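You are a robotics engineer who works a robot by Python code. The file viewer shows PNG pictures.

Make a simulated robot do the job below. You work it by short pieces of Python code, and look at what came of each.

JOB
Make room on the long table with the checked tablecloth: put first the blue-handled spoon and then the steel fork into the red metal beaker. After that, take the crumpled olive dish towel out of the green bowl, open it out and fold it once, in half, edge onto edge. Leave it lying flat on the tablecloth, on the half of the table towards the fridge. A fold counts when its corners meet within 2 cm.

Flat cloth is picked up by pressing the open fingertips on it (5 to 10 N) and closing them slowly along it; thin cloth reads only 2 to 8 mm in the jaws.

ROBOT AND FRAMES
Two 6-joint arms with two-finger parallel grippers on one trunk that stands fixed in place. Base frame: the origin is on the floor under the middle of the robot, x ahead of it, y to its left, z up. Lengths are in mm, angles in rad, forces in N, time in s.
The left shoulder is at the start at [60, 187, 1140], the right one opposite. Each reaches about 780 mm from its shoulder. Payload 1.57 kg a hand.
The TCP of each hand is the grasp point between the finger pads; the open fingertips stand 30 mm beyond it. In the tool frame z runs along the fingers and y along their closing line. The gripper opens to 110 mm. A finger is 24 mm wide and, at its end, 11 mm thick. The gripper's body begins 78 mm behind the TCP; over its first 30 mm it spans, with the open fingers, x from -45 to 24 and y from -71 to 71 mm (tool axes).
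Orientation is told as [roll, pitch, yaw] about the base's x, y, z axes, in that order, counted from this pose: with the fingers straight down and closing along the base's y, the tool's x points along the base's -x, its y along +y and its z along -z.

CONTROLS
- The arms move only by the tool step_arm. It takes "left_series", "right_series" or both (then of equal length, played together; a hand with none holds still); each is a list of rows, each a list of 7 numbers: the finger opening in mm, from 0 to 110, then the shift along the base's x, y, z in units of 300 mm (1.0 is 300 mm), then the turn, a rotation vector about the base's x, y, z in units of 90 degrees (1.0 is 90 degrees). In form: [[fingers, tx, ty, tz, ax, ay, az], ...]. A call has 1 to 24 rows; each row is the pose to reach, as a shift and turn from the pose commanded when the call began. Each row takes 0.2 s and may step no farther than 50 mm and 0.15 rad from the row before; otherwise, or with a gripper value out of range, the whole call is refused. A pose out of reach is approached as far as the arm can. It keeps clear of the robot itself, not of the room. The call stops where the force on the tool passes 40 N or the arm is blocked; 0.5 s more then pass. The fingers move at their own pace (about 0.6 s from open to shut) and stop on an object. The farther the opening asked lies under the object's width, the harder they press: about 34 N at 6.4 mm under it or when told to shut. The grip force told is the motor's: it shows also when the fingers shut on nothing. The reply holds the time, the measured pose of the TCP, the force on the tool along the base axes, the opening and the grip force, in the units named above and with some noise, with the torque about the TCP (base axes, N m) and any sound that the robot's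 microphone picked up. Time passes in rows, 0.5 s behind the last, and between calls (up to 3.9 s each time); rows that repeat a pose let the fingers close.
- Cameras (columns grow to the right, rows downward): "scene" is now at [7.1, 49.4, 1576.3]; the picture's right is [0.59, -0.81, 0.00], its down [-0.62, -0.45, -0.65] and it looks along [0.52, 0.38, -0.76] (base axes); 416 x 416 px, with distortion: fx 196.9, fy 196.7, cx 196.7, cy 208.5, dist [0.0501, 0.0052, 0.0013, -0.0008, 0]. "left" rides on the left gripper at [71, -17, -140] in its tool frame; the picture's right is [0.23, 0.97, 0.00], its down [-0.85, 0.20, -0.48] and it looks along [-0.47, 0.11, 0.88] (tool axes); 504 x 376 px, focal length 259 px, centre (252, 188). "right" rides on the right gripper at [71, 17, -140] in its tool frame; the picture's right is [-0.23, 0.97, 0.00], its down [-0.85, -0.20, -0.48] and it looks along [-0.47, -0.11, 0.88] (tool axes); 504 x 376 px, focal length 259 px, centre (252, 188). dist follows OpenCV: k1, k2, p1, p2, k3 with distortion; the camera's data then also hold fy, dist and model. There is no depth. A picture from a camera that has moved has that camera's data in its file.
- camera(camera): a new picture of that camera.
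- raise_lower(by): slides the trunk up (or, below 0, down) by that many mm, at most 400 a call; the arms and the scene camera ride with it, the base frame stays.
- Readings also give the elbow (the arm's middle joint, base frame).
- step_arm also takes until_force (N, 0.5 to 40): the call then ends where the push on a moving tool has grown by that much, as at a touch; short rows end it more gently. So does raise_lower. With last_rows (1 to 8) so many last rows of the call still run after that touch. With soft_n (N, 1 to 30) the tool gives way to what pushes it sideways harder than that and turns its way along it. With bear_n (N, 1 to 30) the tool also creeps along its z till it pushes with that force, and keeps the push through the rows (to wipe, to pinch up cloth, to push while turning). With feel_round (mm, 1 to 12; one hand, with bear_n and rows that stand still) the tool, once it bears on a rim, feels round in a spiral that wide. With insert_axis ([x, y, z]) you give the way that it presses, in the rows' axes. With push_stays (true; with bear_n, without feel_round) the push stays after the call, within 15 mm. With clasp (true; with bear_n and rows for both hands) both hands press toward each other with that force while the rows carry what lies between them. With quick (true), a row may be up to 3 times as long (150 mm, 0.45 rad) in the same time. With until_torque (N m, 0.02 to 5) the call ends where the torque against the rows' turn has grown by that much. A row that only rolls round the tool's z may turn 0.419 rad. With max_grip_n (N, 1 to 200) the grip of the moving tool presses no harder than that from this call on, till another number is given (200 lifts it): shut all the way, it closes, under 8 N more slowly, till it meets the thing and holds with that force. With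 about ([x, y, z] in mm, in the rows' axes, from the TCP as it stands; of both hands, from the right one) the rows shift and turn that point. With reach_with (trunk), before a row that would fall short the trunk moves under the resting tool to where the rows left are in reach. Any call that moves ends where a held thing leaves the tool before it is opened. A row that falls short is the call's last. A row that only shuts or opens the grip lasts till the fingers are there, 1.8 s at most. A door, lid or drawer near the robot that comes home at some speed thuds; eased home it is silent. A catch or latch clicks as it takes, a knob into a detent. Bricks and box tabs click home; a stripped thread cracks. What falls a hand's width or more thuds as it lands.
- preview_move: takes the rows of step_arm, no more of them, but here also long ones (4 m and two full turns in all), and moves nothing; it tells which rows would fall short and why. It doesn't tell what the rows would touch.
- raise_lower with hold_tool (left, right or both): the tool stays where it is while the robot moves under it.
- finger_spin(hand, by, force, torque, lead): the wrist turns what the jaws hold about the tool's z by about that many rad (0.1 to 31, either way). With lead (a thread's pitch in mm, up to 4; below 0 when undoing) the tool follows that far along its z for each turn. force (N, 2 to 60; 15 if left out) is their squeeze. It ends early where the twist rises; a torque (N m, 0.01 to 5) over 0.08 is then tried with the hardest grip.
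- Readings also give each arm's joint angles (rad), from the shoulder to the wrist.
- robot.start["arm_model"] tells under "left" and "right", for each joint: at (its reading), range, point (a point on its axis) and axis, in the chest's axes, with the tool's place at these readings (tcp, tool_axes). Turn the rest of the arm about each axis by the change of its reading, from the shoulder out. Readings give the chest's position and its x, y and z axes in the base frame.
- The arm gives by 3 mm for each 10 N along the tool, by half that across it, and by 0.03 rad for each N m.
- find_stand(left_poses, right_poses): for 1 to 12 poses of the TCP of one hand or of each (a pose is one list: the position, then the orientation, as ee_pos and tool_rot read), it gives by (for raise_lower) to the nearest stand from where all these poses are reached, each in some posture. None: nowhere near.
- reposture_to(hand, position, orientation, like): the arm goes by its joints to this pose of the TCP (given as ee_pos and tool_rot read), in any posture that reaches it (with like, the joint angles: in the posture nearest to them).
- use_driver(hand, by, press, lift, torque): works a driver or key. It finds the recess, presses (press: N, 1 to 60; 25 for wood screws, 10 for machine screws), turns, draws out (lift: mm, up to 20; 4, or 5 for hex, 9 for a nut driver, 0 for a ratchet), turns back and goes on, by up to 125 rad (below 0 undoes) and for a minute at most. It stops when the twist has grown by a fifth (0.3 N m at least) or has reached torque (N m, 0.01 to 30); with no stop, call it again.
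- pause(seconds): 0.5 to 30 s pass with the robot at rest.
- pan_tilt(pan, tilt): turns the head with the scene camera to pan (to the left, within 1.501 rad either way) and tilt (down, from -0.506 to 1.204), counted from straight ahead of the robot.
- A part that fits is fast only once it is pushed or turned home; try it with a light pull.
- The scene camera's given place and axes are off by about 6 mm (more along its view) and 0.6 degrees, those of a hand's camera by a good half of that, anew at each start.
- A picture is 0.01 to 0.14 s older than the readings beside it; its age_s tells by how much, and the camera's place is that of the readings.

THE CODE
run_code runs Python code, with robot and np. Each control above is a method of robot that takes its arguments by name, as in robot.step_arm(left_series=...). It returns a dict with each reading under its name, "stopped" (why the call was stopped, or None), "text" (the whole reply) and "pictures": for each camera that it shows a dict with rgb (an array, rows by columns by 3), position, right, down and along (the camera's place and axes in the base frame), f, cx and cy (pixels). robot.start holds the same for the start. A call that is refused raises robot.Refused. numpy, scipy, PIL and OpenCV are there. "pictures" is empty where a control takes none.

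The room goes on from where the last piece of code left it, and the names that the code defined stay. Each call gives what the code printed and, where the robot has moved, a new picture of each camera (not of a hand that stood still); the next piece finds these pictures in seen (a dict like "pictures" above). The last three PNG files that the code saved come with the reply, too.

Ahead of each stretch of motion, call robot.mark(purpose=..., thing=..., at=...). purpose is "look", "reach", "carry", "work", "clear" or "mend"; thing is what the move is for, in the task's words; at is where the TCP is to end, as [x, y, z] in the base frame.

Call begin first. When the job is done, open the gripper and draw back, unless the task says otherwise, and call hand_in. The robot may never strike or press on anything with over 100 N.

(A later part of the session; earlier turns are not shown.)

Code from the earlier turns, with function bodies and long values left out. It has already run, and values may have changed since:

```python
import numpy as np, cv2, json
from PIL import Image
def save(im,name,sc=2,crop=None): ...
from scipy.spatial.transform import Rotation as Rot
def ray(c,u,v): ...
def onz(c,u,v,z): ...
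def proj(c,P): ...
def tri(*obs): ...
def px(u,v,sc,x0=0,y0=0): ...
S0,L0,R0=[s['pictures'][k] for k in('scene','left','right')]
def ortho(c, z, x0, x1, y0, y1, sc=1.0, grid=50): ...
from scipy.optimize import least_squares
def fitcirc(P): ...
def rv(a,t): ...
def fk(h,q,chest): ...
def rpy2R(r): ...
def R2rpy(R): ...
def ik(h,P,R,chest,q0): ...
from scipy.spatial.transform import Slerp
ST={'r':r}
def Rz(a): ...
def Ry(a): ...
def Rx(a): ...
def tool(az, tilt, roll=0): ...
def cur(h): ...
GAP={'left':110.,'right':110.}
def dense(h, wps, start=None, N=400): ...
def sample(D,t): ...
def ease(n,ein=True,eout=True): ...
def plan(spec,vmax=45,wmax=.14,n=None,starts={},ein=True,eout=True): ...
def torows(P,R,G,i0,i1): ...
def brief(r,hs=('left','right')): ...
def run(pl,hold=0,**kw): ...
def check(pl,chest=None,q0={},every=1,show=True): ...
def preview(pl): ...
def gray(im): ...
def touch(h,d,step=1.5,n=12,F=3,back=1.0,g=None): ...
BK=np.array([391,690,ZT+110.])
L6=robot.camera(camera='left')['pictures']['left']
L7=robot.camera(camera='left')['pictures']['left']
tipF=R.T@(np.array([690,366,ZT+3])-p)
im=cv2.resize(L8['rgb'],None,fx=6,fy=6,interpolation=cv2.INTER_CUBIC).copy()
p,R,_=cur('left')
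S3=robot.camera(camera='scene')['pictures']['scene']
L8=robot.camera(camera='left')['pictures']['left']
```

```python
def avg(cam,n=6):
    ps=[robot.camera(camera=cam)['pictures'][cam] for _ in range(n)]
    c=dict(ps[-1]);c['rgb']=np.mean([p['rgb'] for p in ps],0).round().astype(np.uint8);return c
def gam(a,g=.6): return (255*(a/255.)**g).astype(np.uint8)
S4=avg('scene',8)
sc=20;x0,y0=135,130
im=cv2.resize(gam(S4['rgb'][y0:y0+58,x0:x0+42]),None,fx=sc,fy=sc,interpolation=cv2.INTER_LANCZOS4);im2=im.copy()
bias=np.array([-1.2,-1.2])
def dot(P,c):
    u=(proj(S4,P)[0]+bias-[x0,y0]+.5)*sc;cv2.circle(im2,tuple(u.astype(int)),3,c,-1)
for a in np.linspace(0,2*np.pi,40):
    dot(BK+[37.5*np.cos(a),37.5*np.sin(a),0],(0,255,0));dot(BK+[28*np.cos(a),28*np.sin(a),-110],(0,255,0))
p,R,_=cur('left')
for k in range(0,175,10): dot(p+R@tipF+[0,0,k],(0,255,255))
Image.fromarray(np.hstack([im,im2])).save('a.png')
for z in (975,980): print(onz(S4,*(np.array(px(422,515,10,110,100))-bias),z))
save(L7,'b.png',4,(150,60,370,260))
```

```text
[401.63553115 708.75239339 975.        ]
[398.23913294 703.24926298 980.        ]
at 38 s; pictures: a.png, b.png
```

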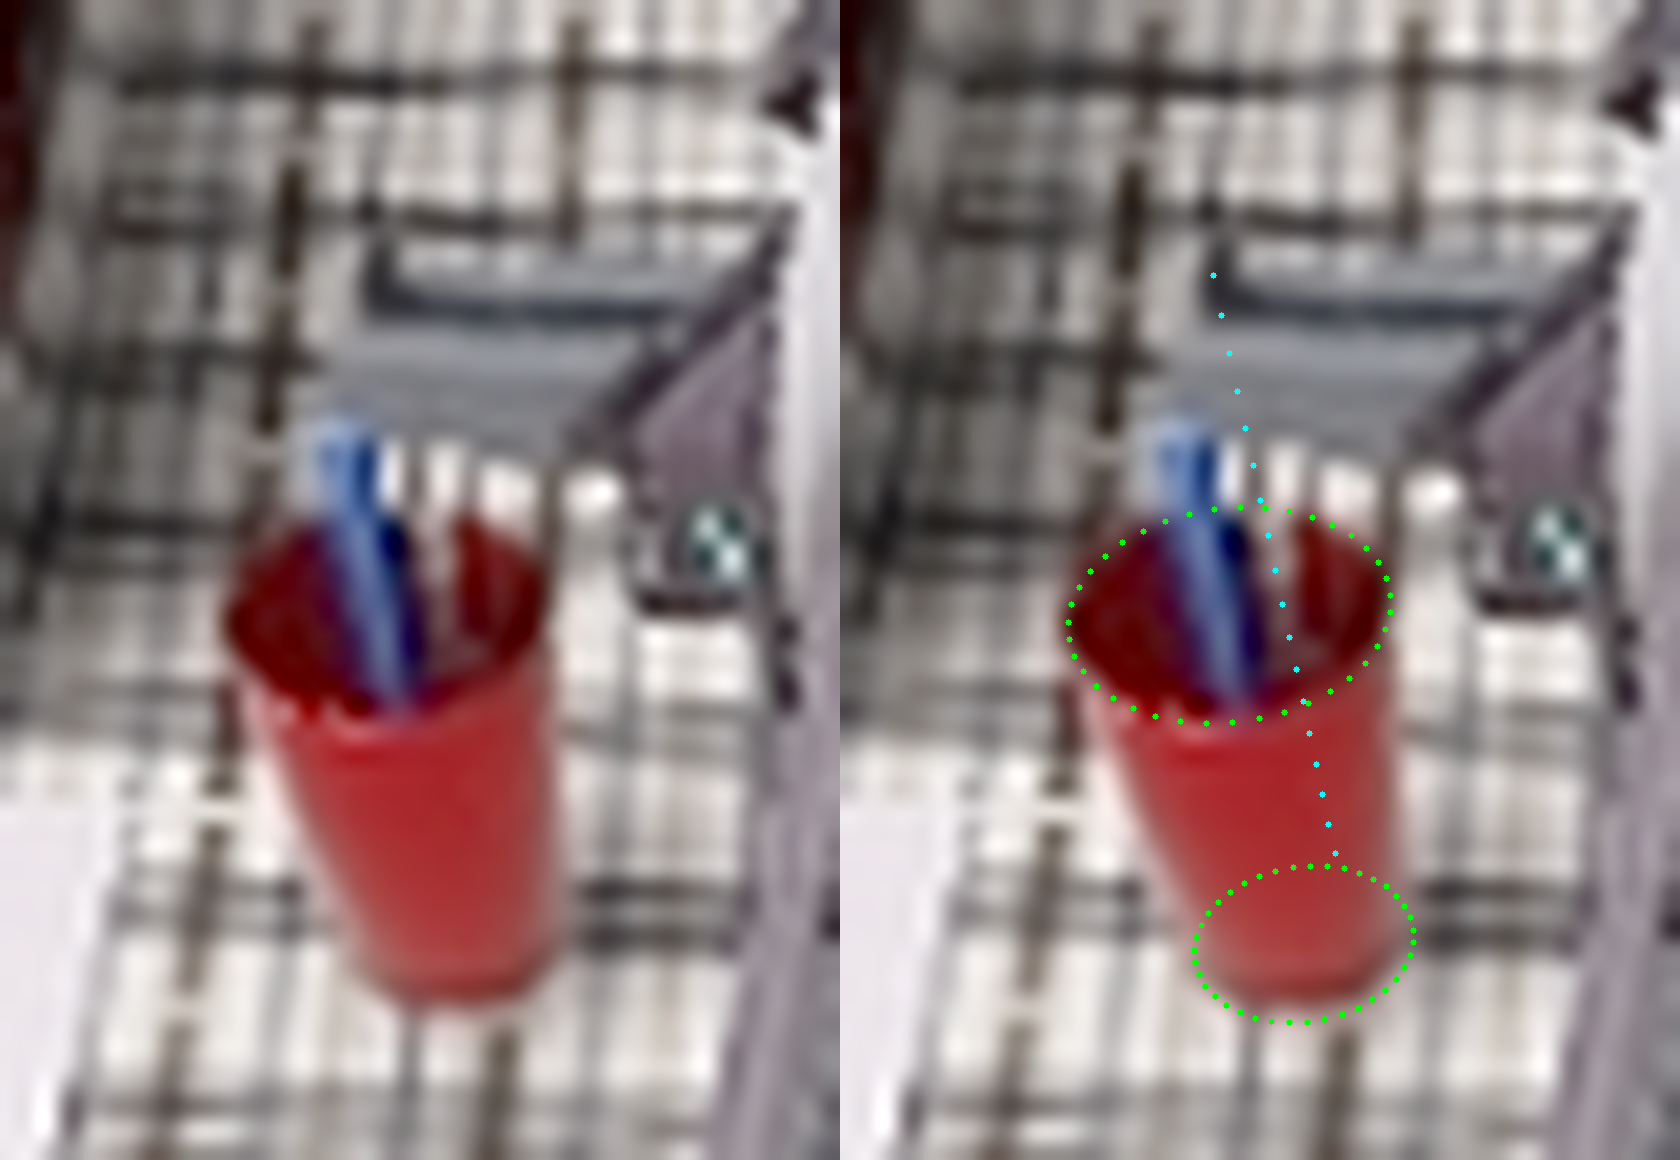

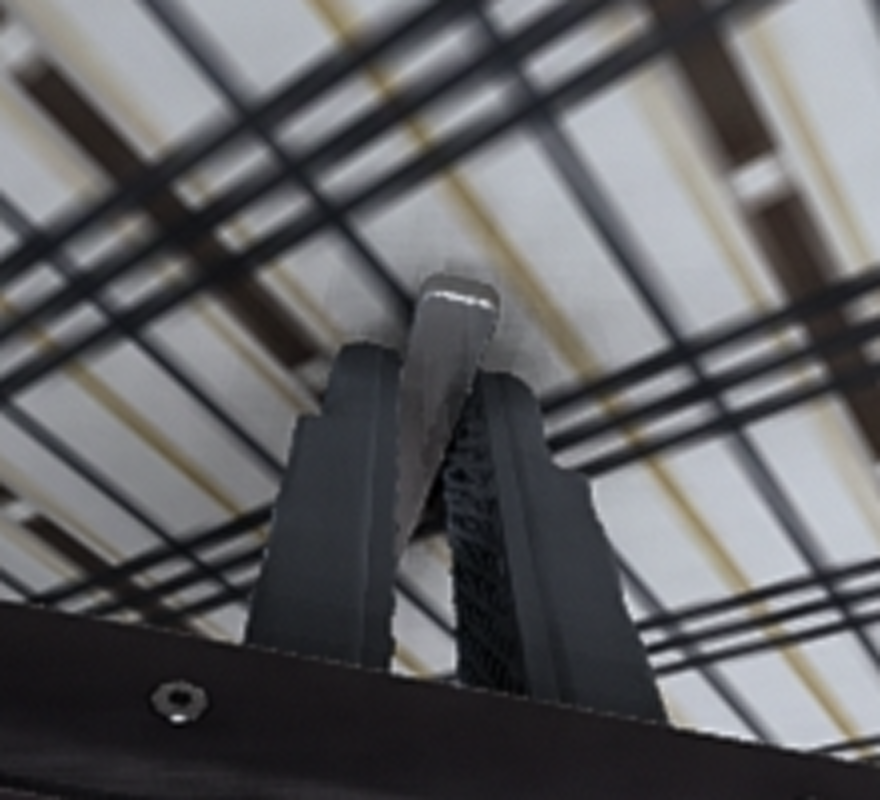

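```python
rows=[[0,-1/300,-3.5/300,1/300,0,0,0],[0,-2/300,-7/300,1/300,0,0,0]]+[[0,-2/300,-7/300,-3*k/300,0,0,0] for k in range(1,10)]
r=robot.step_arm(left_series=rows,until_force=3.5);ST['r']=r;brief(r,['left'])
S3=avg('scene',3);L8=robot.camera(camera='left')['pictures']['left']
save(S3,'a.png',10,(110,100,210,200));save(L8,'b.png',2)
```

```text
t 40.6 stopped: None
  left [401.7, 642.7, 996.6] [0.005, 1.219, -1.358] F [0.1, 0.4, -0.3] gap 12.5 grip 34.7 q [0.538, 1.047, 0.0, 1.4, -1.587, 1.094, -0.747]
   left joints allow a turn about the tool's z of: [2.269, -3.665] | chest position: [1.0, 1.1, 1139.8]
at 41 s; pictures: scene, left, a.png, b.png
```

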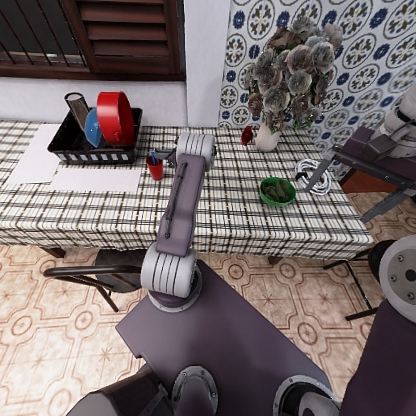

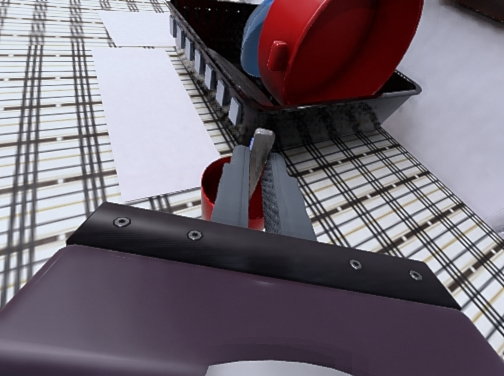

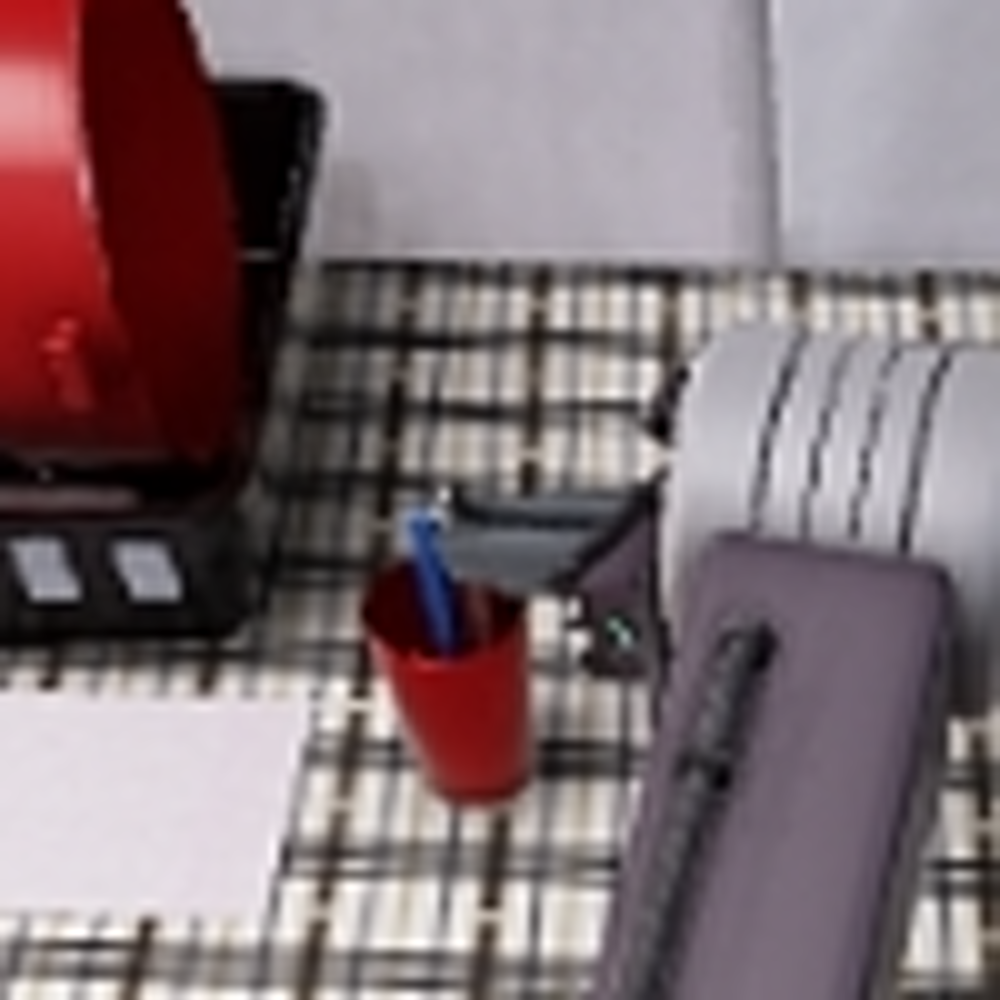

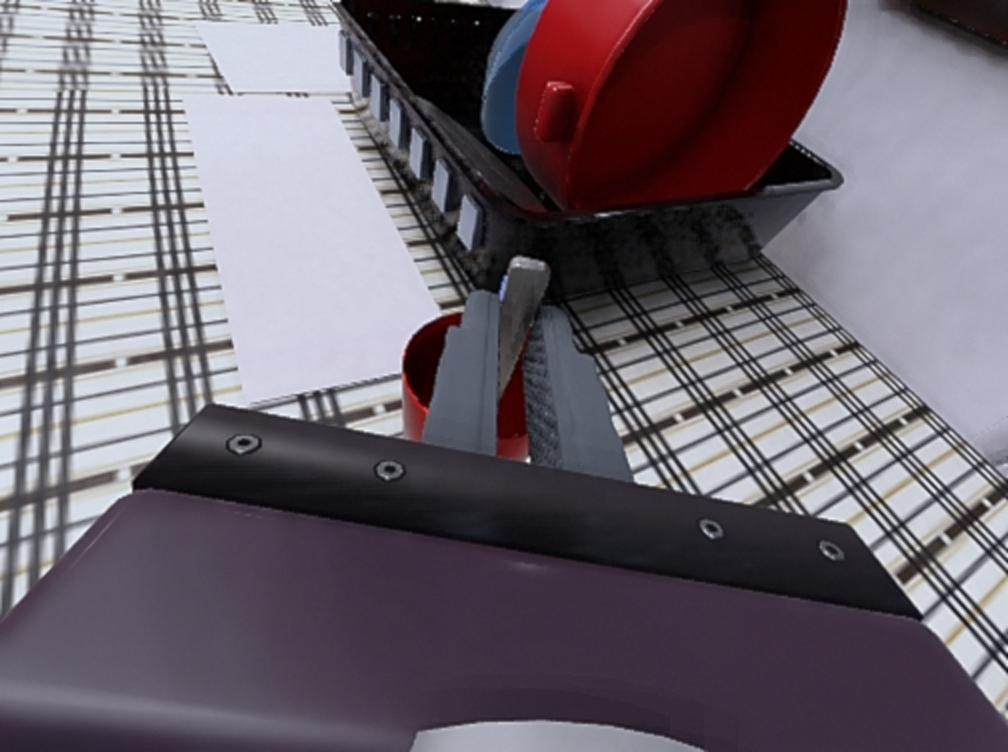

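```python
robot.mark(purpose='clear',thing='steel fork',at=list(cur('left')[0]+[8,-35,55]))
rows=[[0,0,0,-2/300,0,0,0],[18,0,0,-2/300,0,0,0],[30,0,0,-2/300,0,0,0],[40,0,0,-2/300,0,0,0],[40,0,0,-2/300,0,0,0]]
r=robot.step_arm(left_series=rows);ST['r']=r;GAP['left']=40;brief(r,['left'])
S5=avg('scene',8)
save(gam(S5['rgb'],.7),'a.png',16,(245,165,310,220))
save(gam(L6['rgb'],.7),'b.png',6,(0,130,160,280))
save(gam(R0['rgb'],.7),'c.png',10,(300,150,400,250))
```

```text
t 42.3 stopped: None
  left [400.8, 642.2, 996.8] [-0.007, 1.218, -1.369] F [0.3, -0.7, 0.2] gap 39.9 grip 0.1 q [0.538, 1.049, 0.0, 1.396, -1.583, 1.093, -0.752]
   left joints allow a turn about the tool's z of: [2.269, -3.665] | chest position: [1.0, 1.0, 1139.8]
at 42 s; pictures: scene, left, a.png, b.png, c.png
```

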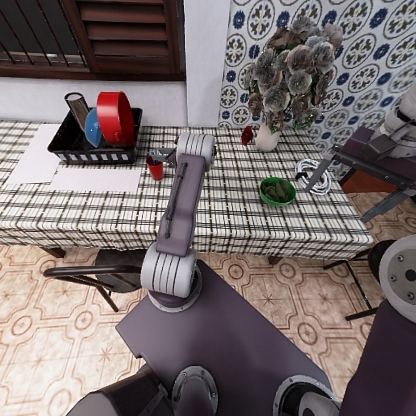

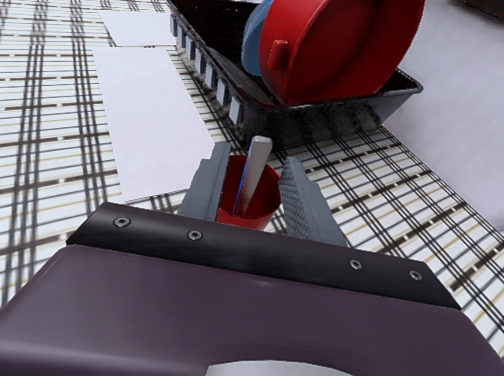

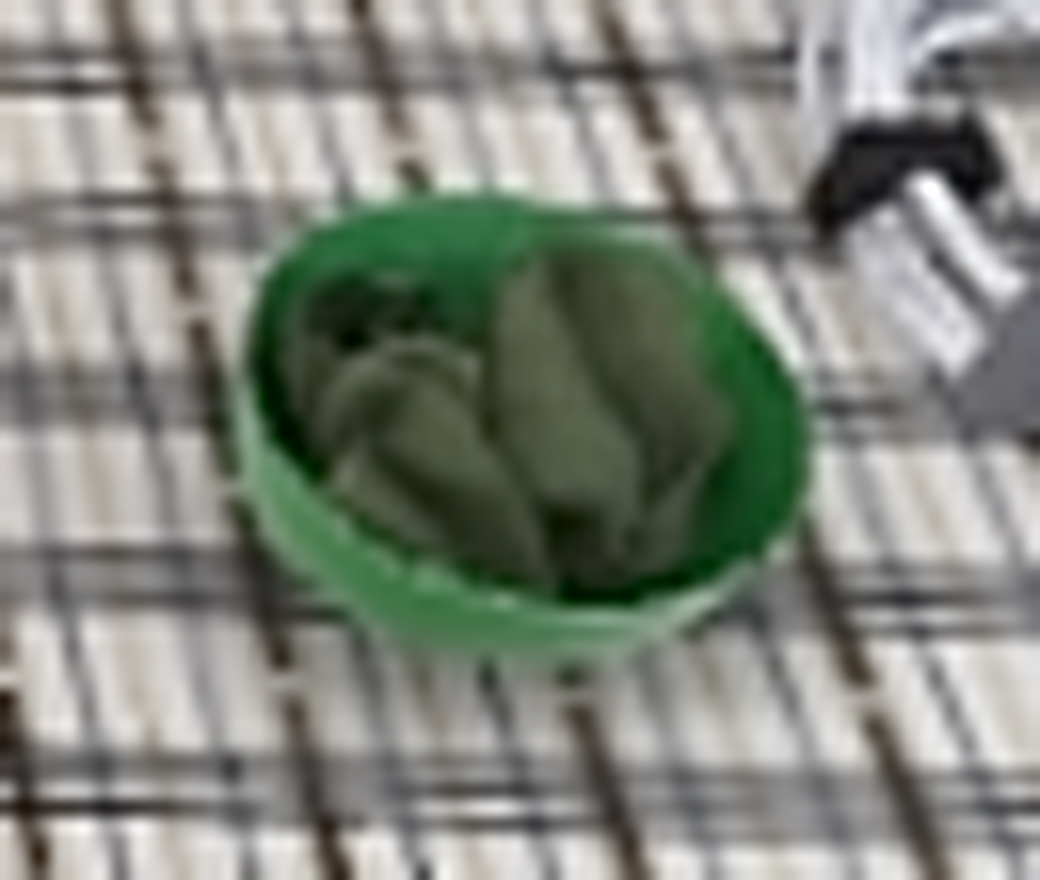

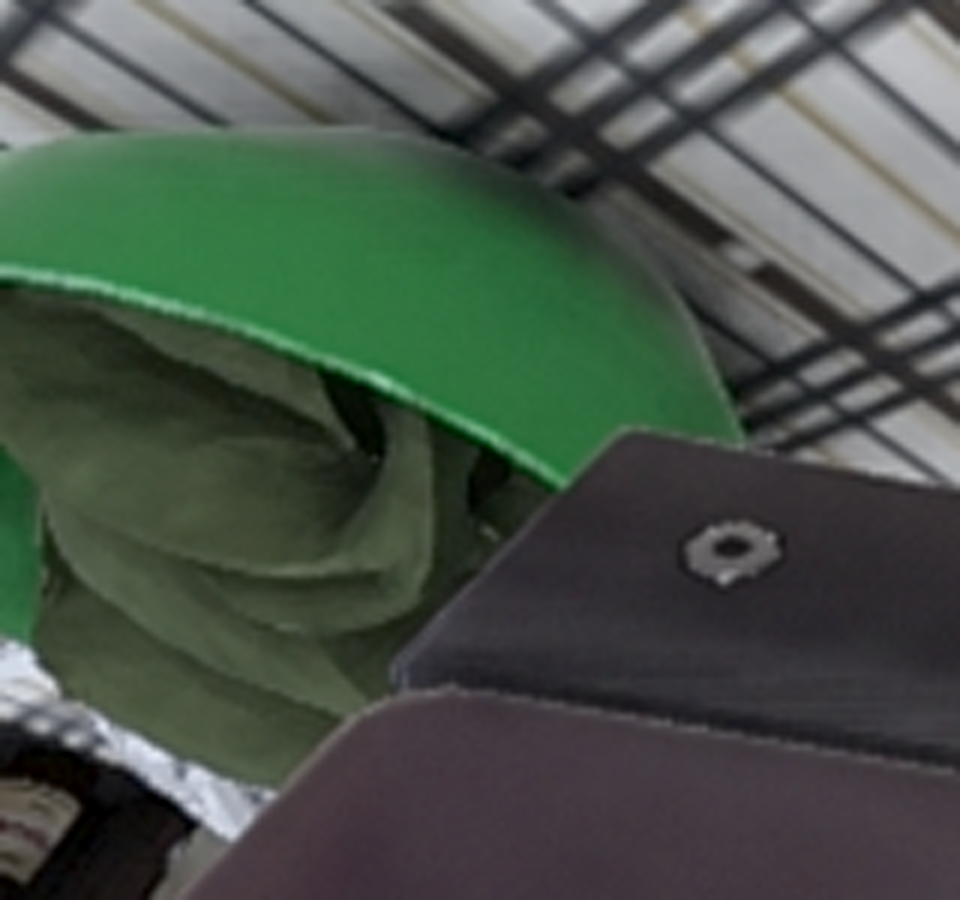

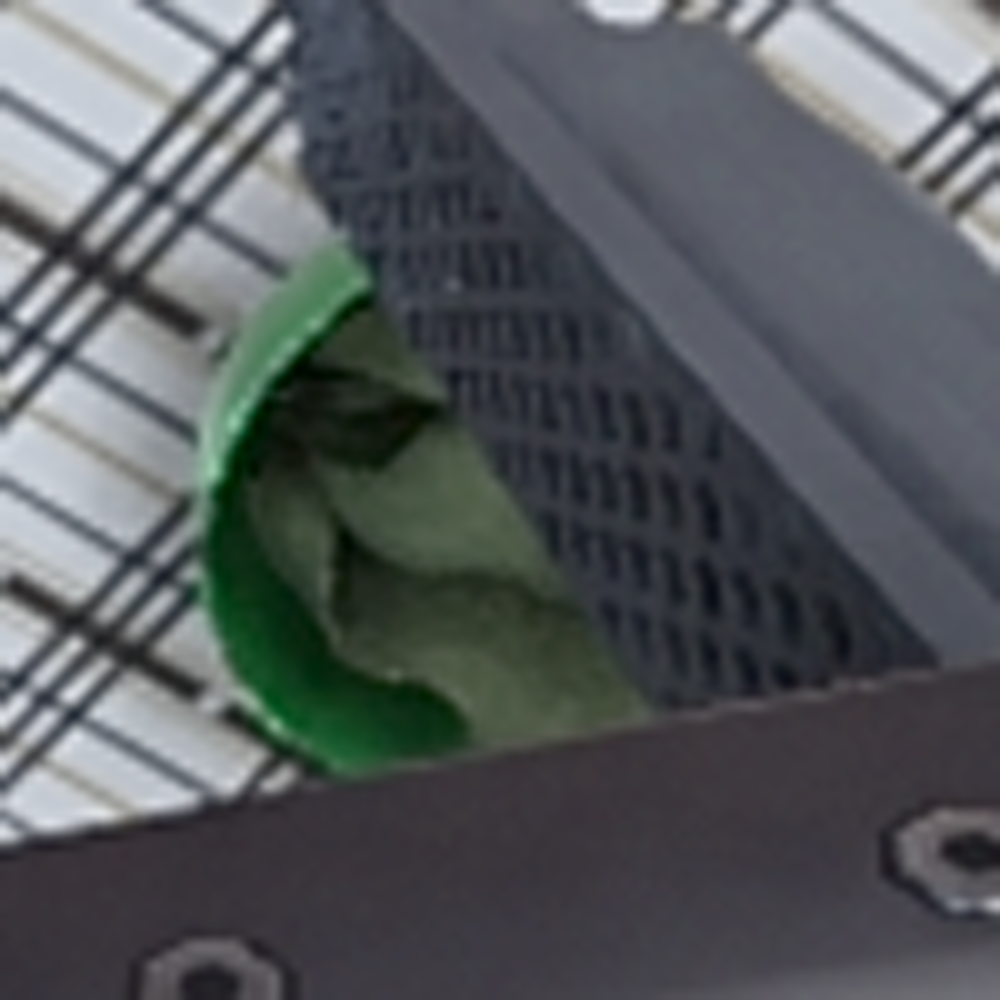

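```python
rs=[np.array(px(u,v,16,245,165))-bias for u,v in [(243,400),(262,290),(340,220),(450,192),(560,205),(680,260),(780,360),(810,450),(780,550),(700,600),(600,615),(500,600),(400,560),(300,485)]]
rl=[px(u,v,6,0,130) for u,v in [(0,272),(200,315),(380,380),(560,485)]]
rr=[px(u,v,10,300,150) for u,v in [(365,283),(315,325),(240,420),(205,510),(205,600),(245,700),(320,765)]]
for z in (880,890,900,910):
    print(z,fitcirc([onz(S5,*p,z) for p in rs]),fitcirc([onz(R0,*p,z) for p in rr]),[onz(L6,*p,z)[:2].round() for p in rl])
def f(x):
    return [np.linalg.norm(onz(c,*p,x[2])[:2]-x[:2])-x[3] for c,ps in((S5,rs),(R0,rr)) for p in ps]+[.3*(np.linalg.norm(onz(L6,*p,x[2]-3)[:2]-x[:2])-x[3]) for p in rl]
o=least_squares(f,[670,190,895,75]);print(o.x.round(1),np.round(o.fun))
e_=np.array([.644,-.765,0]);n_=np.array([.765,.644,0]);O_=np.array([95,590,0])
def orthoT(c,z,s0,s1,t0,t1,sc=1.0,grid=50,g=1):
    W=int((s1-s0)*sc);H=int((t1-t0)*sc)
    jj,ii=np.meshgrid(np.arange(W),np.arange(H))
    P=O_+(s0+jj/sc)[...,None]*e_+(t1-ii/sc)[...,None]*n_+np.array([0,0,z]);P=P.reshape(-1,3)
    uv=proj(c,P).reshape(H,W,2).astype(np.float32)
    im=cv2.remap(gam(c['rgb'],g),uv[...,0],uv[...,1],cv2.INTER_CUBIC)
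    im[(((P-np.array(c['position']))@np.array(c['along'])).reshape(H,W))<=20]=0
    if grid:
        for t in range(int(np.ceil(t0/grid))*grid,int(t1)+1,grid):
            cv2.putText(im,str(t),(2,int((t1-t)*sc)+4),0,0.45,(255,0,0),1)
            for s_ in range(int(np.ceil(s0/grid))*grid,int(s1)+1,grid):
                cv2.circle(im,(int((s_-s0)*sc),int((t1-t)*sc)),2,(255,0,0),-1)
        for s_ in range(int(np.ceil(s0/grid))*grid,int(s1)+1,grid): cv2.putText(im,str(s_),(int((s_-s0)*sc)-12,14),0,0.45,(255,0,0),1)
    return im
def T2B(s_,t,z): return O_+s_*e_+t*n_+np.array([0,0,z])
def B2T(P): P=np.array(P,float)-O_;return np.array([P@e_,P@n_,P[2]])
Image.fromarray(orthoT(S5,826,-50,1100,-100,800,1.1,100)).save('a.png')
```

```text
880 (array([685.2, 186.8]), np.float64(78.0), np.float64(1.17)) (array([693.2, 182.7]), np.float64(82.5), np.float64(0.18)) [array([623., 153.]), array([625., 181.]), array([635., 204.]), array([658., 226.])]
890 (array([675.2, 184.9]), np.float64(76.9), np.float64(1.16)) (array([686.1, 179.5]), np.float64(80.9), np.float64(0.18)) [array([609., 167.]), array([611., 193.]), array([620., 215.]), array([642., 235.])]
900 (array([665.3, 182.9]), np.float64(75.7), np.float64(1.14)) (array([679. , 176.4]), np.float64(79.3), np.float64(0.17)) [array([595., 181.]), array([597., 205.]), array([606., 226.]), array([626., 245.])]
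910 (array([655.3, 181. ]), np.float64(74.6), np.float64(1.12)) (array([672. , 173.2]), np.float64(77.6), np.float64(0.17)) [array([581., 195.]), array([583., 218.]), array([591., 237.]), array([610., 254.])]
[679.5 181.7 888.7  78.2] [ 5.  2.  1.  1. -2. -5. -7. -7. -3. -1. -0. -0.  0.  2. -3. -2.  1.  3.
  5.  8.  9. -3. -5. -5. -6.]
at 42 s; pictures: a.png
```

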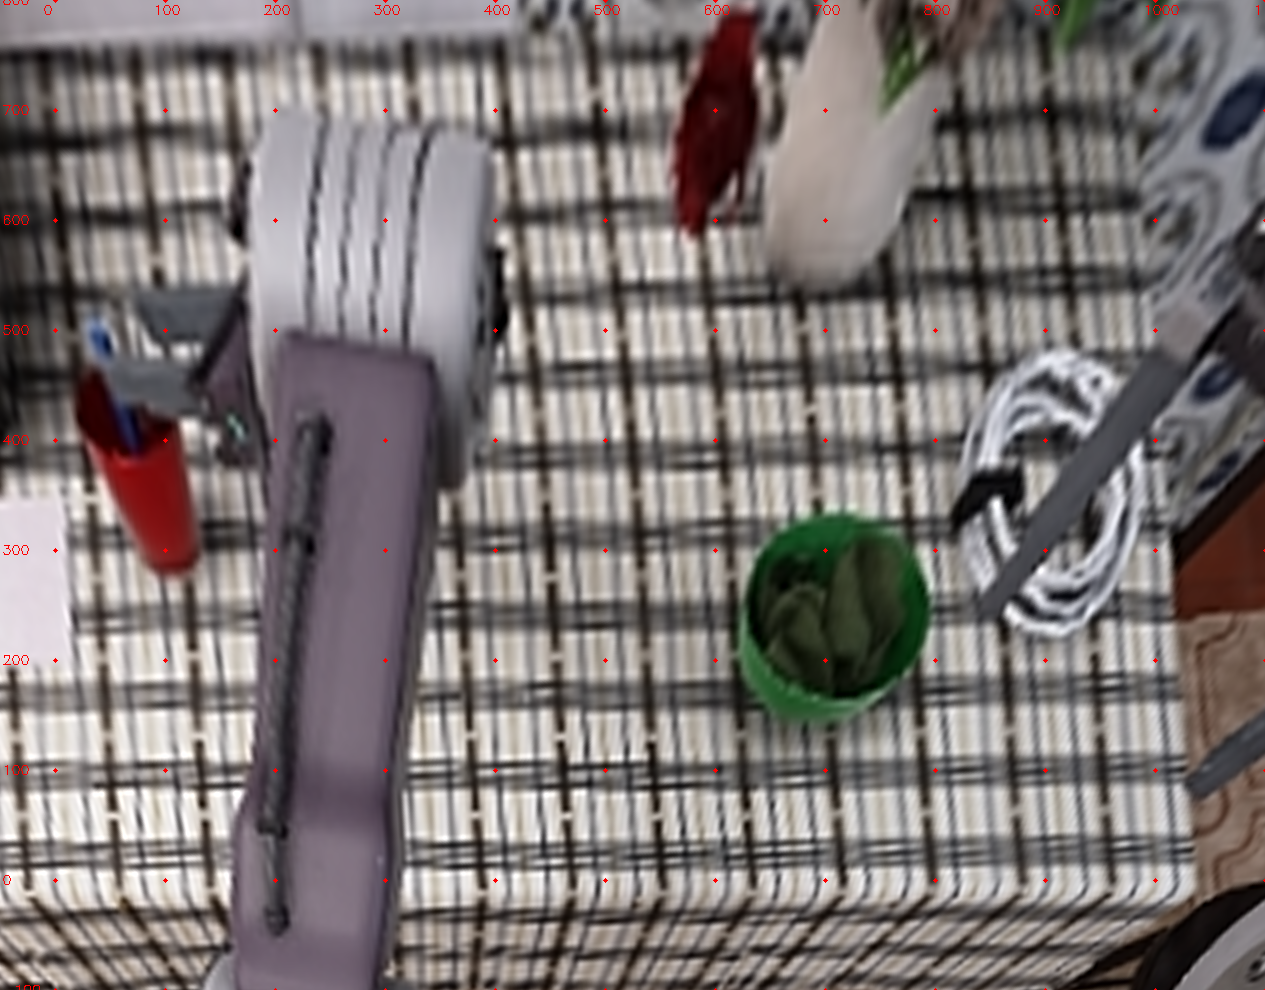

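```python
BW=np.array([680,182,890.])
p,R,_=cur('left')
for roll in (-130,-100,0):
    Rb=tool(0,32,roll);Pb=BW+[-10,0,70]-30*Rb[:,2]
    Rm=Slerp([0,1],Rot.from_matrix([R,Rb]))
    pl=plan({'left':[(p+[8,-30,50],None,None),([540,400,1030],Rm(.5).as_matrix(),None),(Pb,Rb,50)]})
    print('roll',roll,'cam',(Pb+Rb@[71,-17,-140]).round(),(Rb@[-.47,.11,.88]).round(2));check(pl,every=4)
print(cur('right')[0],fk('right',ST['r']['right_joint angles'],np.array(ST['r']['chest position']))[2][5])
```

```text
roll -130 cam [ 608.  247. 1121.] [ 0.28 -0.43 -0.86]
left 0 [401. 642. 997.] [ 0.54  1.06  1.39 -1.58  1.09 -0.76] err 0.0 elb [ 287.  323. 1252.] wr [ 448.  419. 1081.]
left 4 [ 430.  568. 1045.] [ 0.4   0.79  1.61 -1.46  1.01 -0.85] err 0.0 elb [ 267.  276. 1319.] wr [ 446.  352. 1156.]
left 8 [ 524.  426. 1033.] [ 0.18  0.67  1.63 -1.15  0.76 -1.13] err 0.0 elb [ 260.  223. 1344.] wr [ 466.  260. 1201.]
left 12 [ 601.  288. 1011.] [ 0.05  0.7   1.51 -0.67  0.51 -1.6 ] err 0.0 elb [ 270.  198. 1337.] wr [ 491.  209. 1213.]
left 16 [654. 182. 985.] [-0.01  0.86  1.3  -0.01  0.43 -2.25] err 0.0 elb [ 297.  184. 1302.] wr [ 525.  182. 1192.]
roll -100 cam [ 576.  255. 1102.] [ 0.49 -0.48 -0.73]
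left 0 [401. 642. 997.] [ 0.54  1.06  1.39 -1.58  1.09 -0.76] err 0.0 elb [ 287.  323. 1252.] wr [ 448.  419. 1081.]
left 4 [ 430.  568. 1045.] [ 0.41  0.8   1.57 -1.39  1.02 -0.87] err 0.0 elb [ 269.  277. 1316.] wr [ 453.  356. 1161.]
left 8 [ 524.  426. 1033.] [ 0.19  0.7   1.51 -0.96  0.83 -1.09] err 0.0 elb [ 266.  226. 1337.] wr [ 484.  268. 1213.]
left 12 [ 601.  288. 1011.] [ 0.06  0.73  1.41 -0.51  0.61 -1.35] err 0.0 elb [ 275.  200. 1330.] wr [ 504.  214. 1221.]
left 16 [654. 182. 985.] [-0.01  0.86  1.3  -0.01  0.43 -1.73] err 0.0 elb [ 297.  184. 1302.] wr [ 525.  182. 1192.]
roll 0 cam [ 520.  165. 1067.] [ 0.86  0.11 -0.5 ]
left 0 [401. 642. 997.] [ 0.54  1.06  1.39 -1.58  1.09 -0.76] err 0.0 elb [ 287.  323. 1252.] wr [ 448.  419. 1081.]
left 4 [ 429.  568. 1046.] [ 0.4   0.88  1.37 -1.22  1.15 -0.87] err 0.0 elb [ 282.  280. 1297.] wr [ 483.  364. 1166.]
left 8 [ 502.  460. 1037.] [ 0.26  0.93  0.99 -0.69  1.29 -0.84] err 0.0 elb [ 301.  251. 1283.] wr [ 540.  315. 1228.]
left 12 [ 568.  350. 1023.] [ 0.17  0.94  0.89 -0.33  1.22 -0.55] err 0.0 elb [ 306.  230. 1283.] wr [ 554.  273. 1253.]
left 16 [ 626.  239. 1000.] [ 0.07  0.85  1.16 -0.08  0.75 -0.19] err 0.0 elb [ 297.  203. 1303.] wr [ 537.  220. 1225.]
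left 19 [654. 182. 985.] [-0.01  0.86  1.3  -0.01  0.43  0.02] err 0.0 elb [ 297.  184. 1302.] wr [ 525.  182. 1192.]
[ 407.2    4.9 1246.1] [ 404.47951383    3.08814767 1491.55811925]
at 42 s; pictures: none, as the robot has not moved
```

```python
Rb=tool(0,30,-130);Pb=BW+[-10,0,65]-30*Rb[:,2]
Rm=Slerp([0,1],Rot.from_matrix([R,Rb]))
pl=plan({'left':[(p+[6,-28,50],None,None),([540,400,1030],Rm(.5).as_matrix(),None),(Pb,Rb,56)]})
print([P.round() for P in pl['left'][0][:5]]);preview(pl)
robot.mark(purpose='reach',thing='olive dish towel',at=list(Pb-[0,0,90]))
r=run(pl)
L9=avg('left',3);save(gam(L9['rgb'],.7),'a.png',4,(110,30,400,260))
S6=avg('scene',4);save(S6,'b.png',10,(110,110,210,200))
```

```text
[array([401., 642., 997.]), array([ 401.,  637., 1011.]), array([ 404.,  624., 1039.]), array([ 411.,  603., 1047.]), array([ 424.,  576., 1046.])]
every row is in reach
t 46.5 stopped: None
  left [656.9, 181.7, 979.3] [0.423, 0.33, -2.194] F [-0.1, 0.4, 0.3] gap 56.1 grip 0.1 q [-0.014, 0.878, 0.0, 1.253, -0.019, 0.48, -2.238]
   left joints allow a turn about the tool's z of: [0.698, -5.236] | chest position: [1.9, 1.0, 1138.9]
at 47 s; pictures: scene, left, a.png, b.png
```

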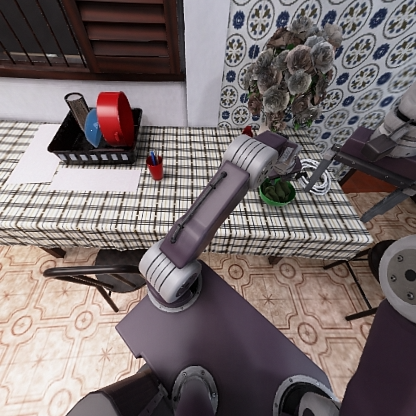

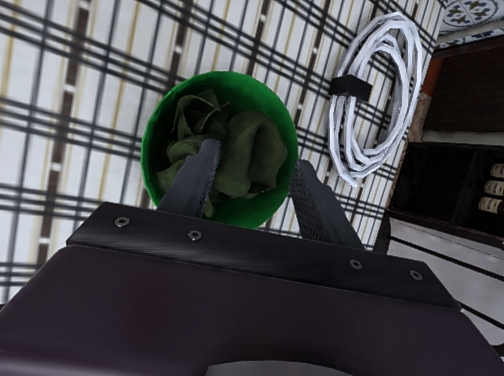

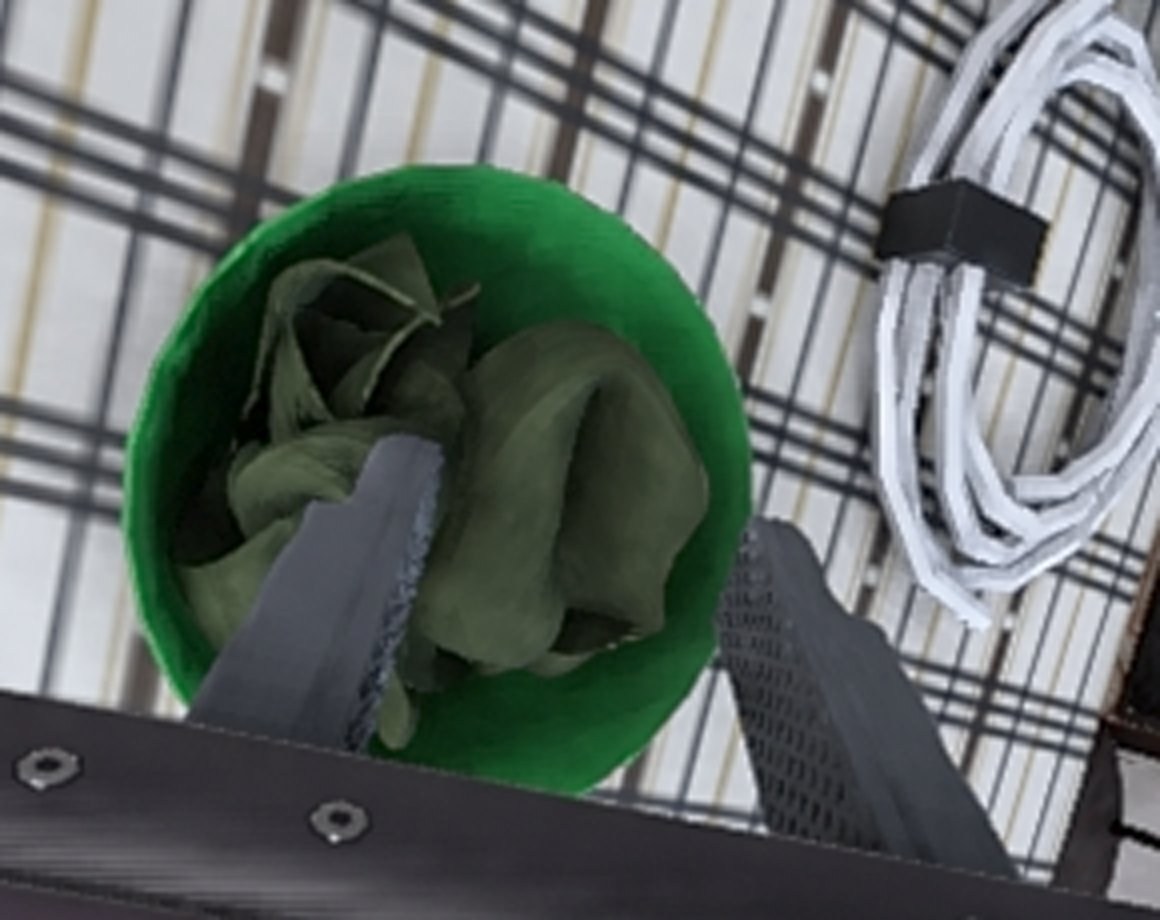

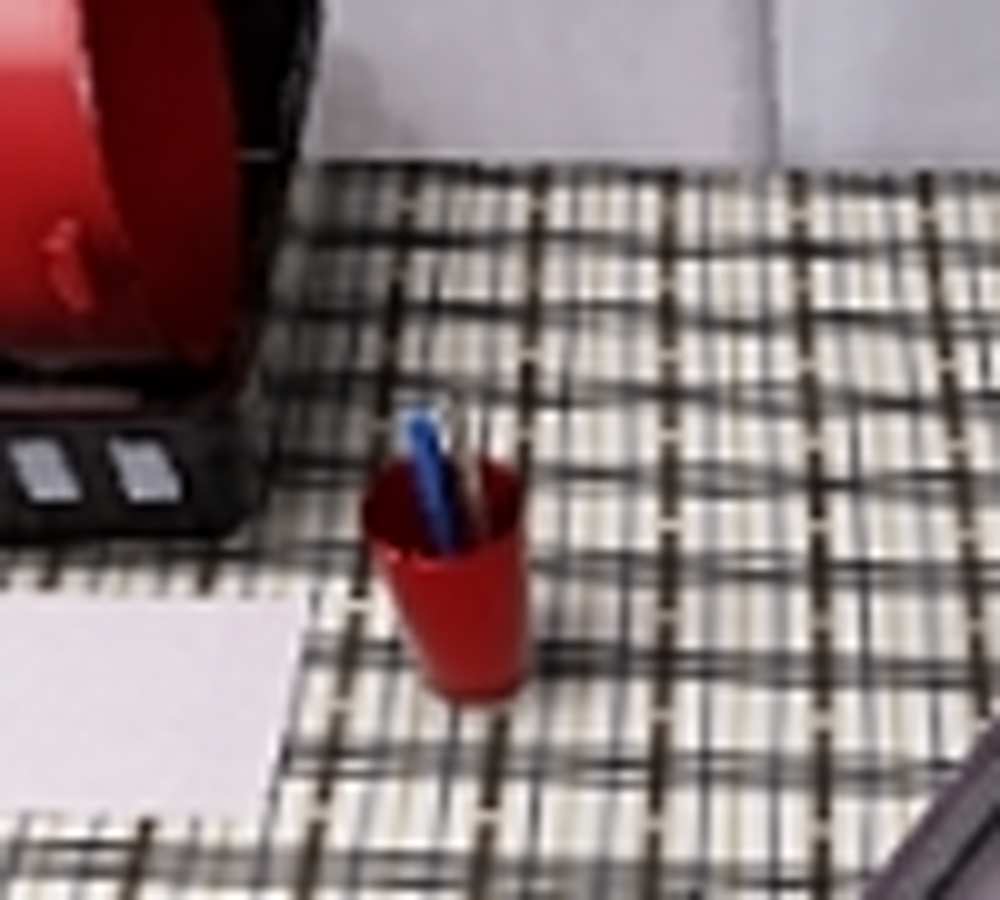

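```python
def avgf(cam,n=8):
    ps=[robot.camera(camera=cam)['pictures'][cam] for _ in range(n)]
    c=dict(ps[-1]);c['f32']=np.mean([p['rgb'] for p in ps],0).astype(np.float32);c['rgb']=c['f32'].round().astype(np.uint8)
    for k in('position','right','down','along'): c[k]=np.mean([p[k] for p in ps],0)
    return c
def zoom(c,name,crop,sc,gain=2.0,g=.8,ret=False):
    a=c.get('f32',c['rgb']).astype(np.float32)[crop[1]:crop[3],crop[0]:crop[2]]
    a=cv2.resize(a,None,fx=sc,fy=sc,interpolation=cv2.INTER_LANCZOS4)
    a=(255*np.clip(a*gain/255,0,1)**g).astype(np.uint8)
    if ret: return a
    Image.fromarray(a).save(name)
L9=avgf('left',12)
zoom(L9,'a.png',(145,75,300,225),8,2.4)
S6=avgf('scene',12);zoom(S6,'b.png',(250,165,305,215),18,2.2)
rimL=[px(u,v,4,110,30) for u,v in [(125,500),(150,380),(250,240),(400,167),(480,165),(600,205),(700,300),(750,420),(752,510),(680,700),(150,630)]]
for z in (880,885,890,895): print(z,fitcirc([onz(L9,*p,z) for p in rimL]))
```

```text
880 (array([682. , 167.4]), np.float64(81.8), np.float64(0.46))
885 (array([680.6, 169. ]), np.float64(80.1), np.float64(0.45))
890 (array([679.2, 170.6]), np.float64(78.4), np.float64(0.44))
895 (array([677.8, 172.3]), np.float64(76.7), np.float64(0.43))
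at 47 s; pictures: a.png, b.png
```

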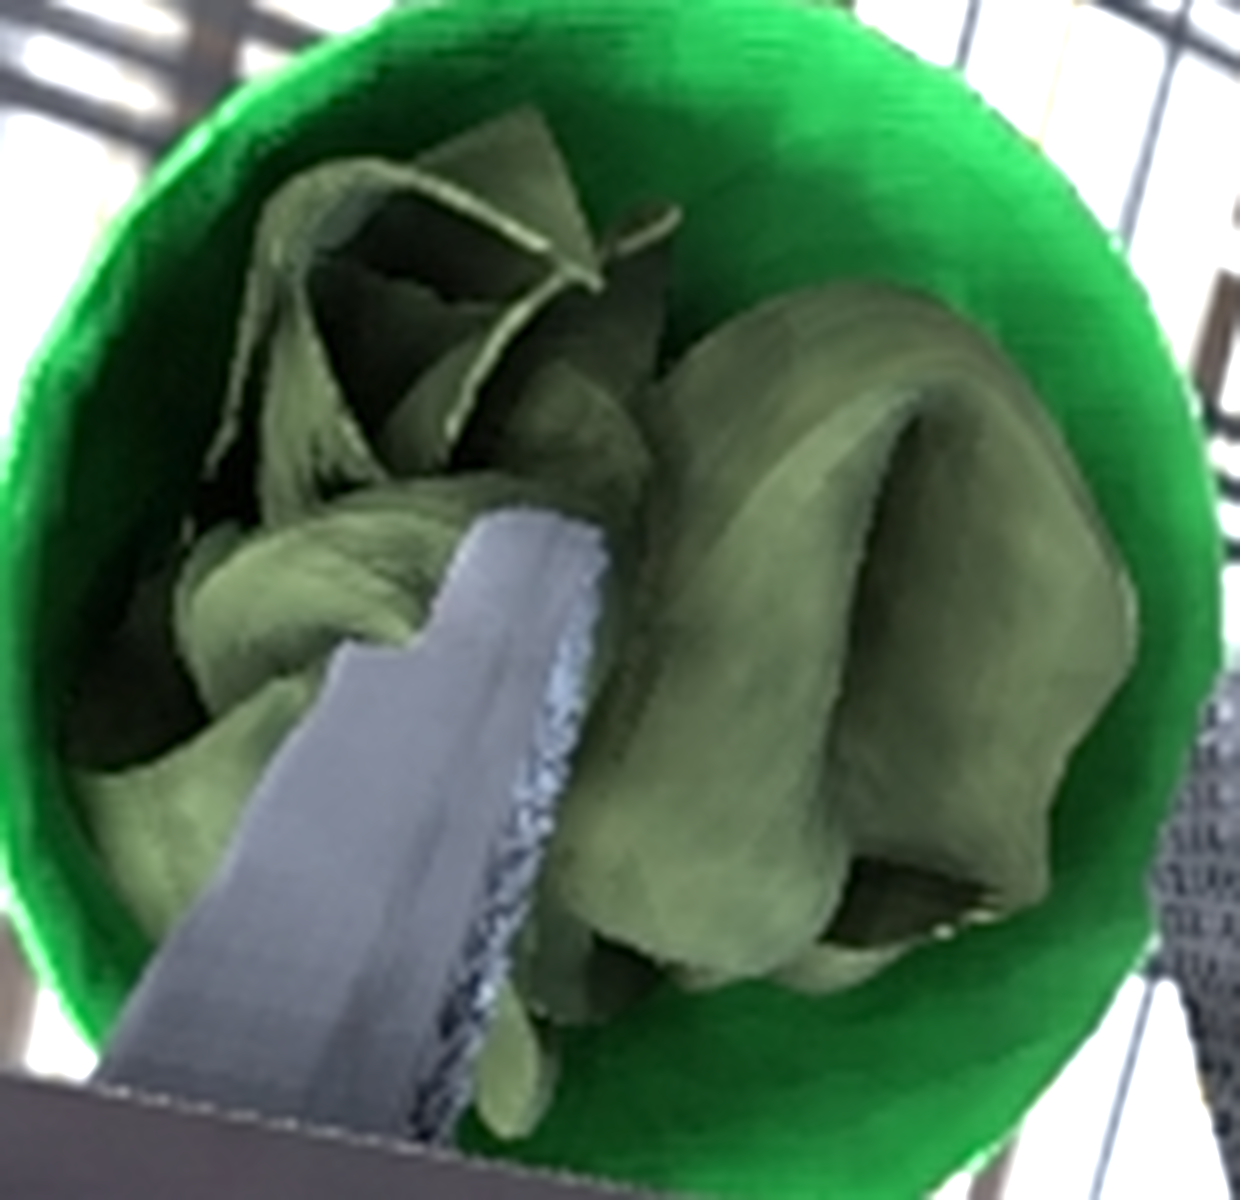

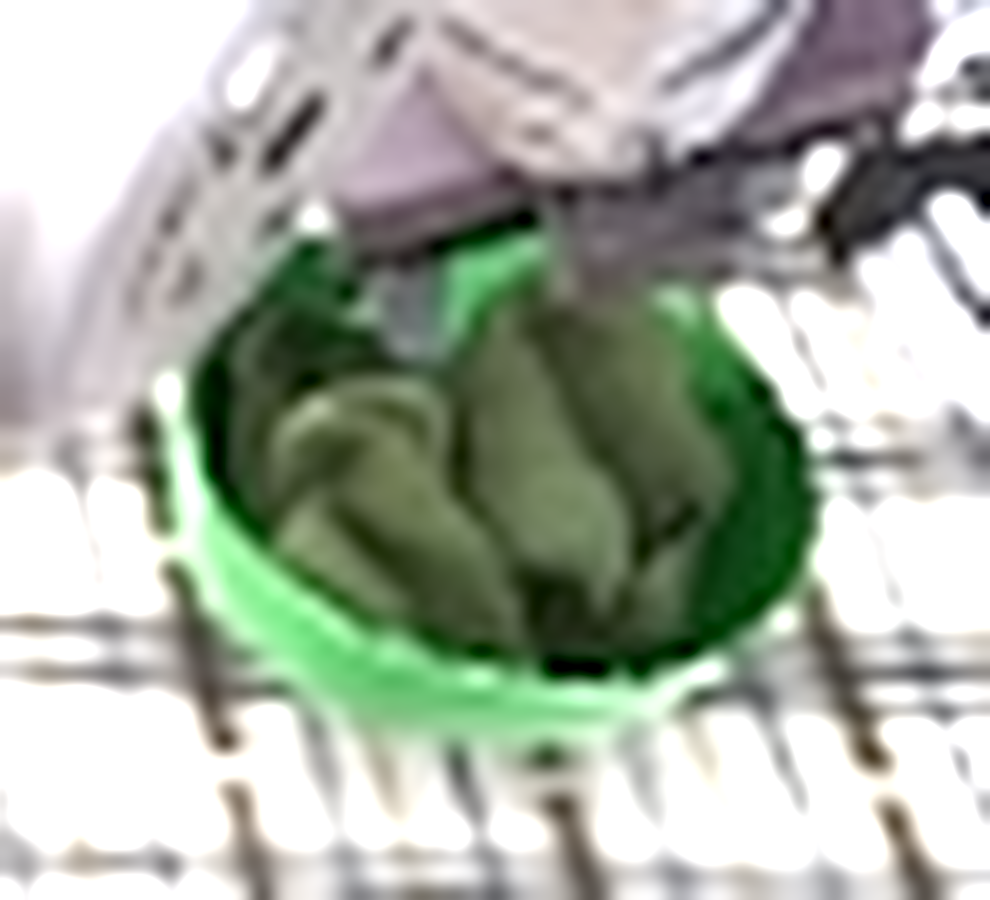

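```python
def sp(u,v,sc,x0,y0): return np.array(px(u,v,sc,x0,y0))-bias
print('ridge top end',tri((L9,*px(915,395,8,145,75)),(S5,*sp(555,270,16,245,165))))
print('lobe bottom',tri((L9,*px(845,860,8,145,75)),(S5,*sp(640,510,16,245,165)),(R0,*px(335,535,10,300,150))))
print('lobe right pt',tri((L9,*px(1135,620,8,145,75)),(S5,*sp(730,420,16,245,165))))
print('left fold',tri((L9,*px(200,600,8,145,75)),(S5,*sp(325,400,16,245,165)),(L6,*px(428,575,6,0,130))))
print('flap tip',tri((L9,*px(70,770,8,145,75)),(S5,*sp(330,480,16,245,165))))
for z in (865,875,885,895): print(z,onz(L9,*px(840,620,8,145,75),z).round(),onz(L9,*px(900,420,8,145,75),z).round(),onz(L9,*px(830,830,8,145,75),z).round())
p,R,_=cur('left');print(p,R.round(2))
```

```text
ridge top end (array([707.6, 194.2, 910.5]), [5.9, 5.9])
lobe bottom (array([687.4, 136.1, 870.5]), [5.9, 9.9, 4.1])
lobe right pt (array([741.6, 137.6, 864.7]), [8.4, 8.4])
left fold (array([634.4, 219.4, 905.2]), [8.3, 9.7, 9.9])
flap tip (array([614.2, 204.3, 889.3]), [3.6, 3.6])
865 [709. 157. 865.] [730. 175. 865.] [693. 133. 865.]
875 [705. 161. 875.] [725. 178. 875.] [690. 137. 875.]
885 [701. 164. 885.] [721. 181. 885.] [687. 142. 885.]
895 [698. 168. 895.] [716. 184. 895.] [683. 146. 895.]
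[656.9 181.7 979.3] [[ 0.55  0.66  0.51]
 [ 0.77 -0.64  0.  ]
 [ 0.32  0.39 -0.86]]
at 47 s; pictures: none, as the robot has not moved
```

```python
Rb=tool(0,30,-122);tip=np.array([702,164,868.])
pl=plan({'left':[(tip-30*Rb[:,2]-32*Rb[:,2]+[0,0,5],Rb,46),(tip-30*Rb[:,2],None,None)]},vmax=20)
check(pl,every=10)
r=run(pl)
La=avgf('left',3);zoom(La,'a.png',(130,40,380,240),5,2.0)
```

```text
left 0 [657. 182. 979.] [-0.01  0.89  1.24 -0.01  0.48 -2.25] err 0.0 elb [ 303.  184. 1294.] wr [ 534.  182. 1189.]
left 7 [687. 164. 894.] [-0.05  1.19  0.97 -0.05  0.46 -2.05] err 0.0 elb [ 338.  174. 1215.] wr [ 566.  164. 1104.]
t 48.4 stopped: None
  left [685.9, 163.7, 895.4] [0.453, 0.27, -2.072] F [-1.1, -0.3, 5.6] gap 46.4 grip 0.0 q [-0.047, 1.173, 0.0, 0.983, -0.052, 0.463, -2.049]
   left joints allow a turn about the tool's z of: [0.873, -5.061] | chest position: [0.5, 0.4, 1139.4]
at 49 s; pictures: scene, left, a.png
```

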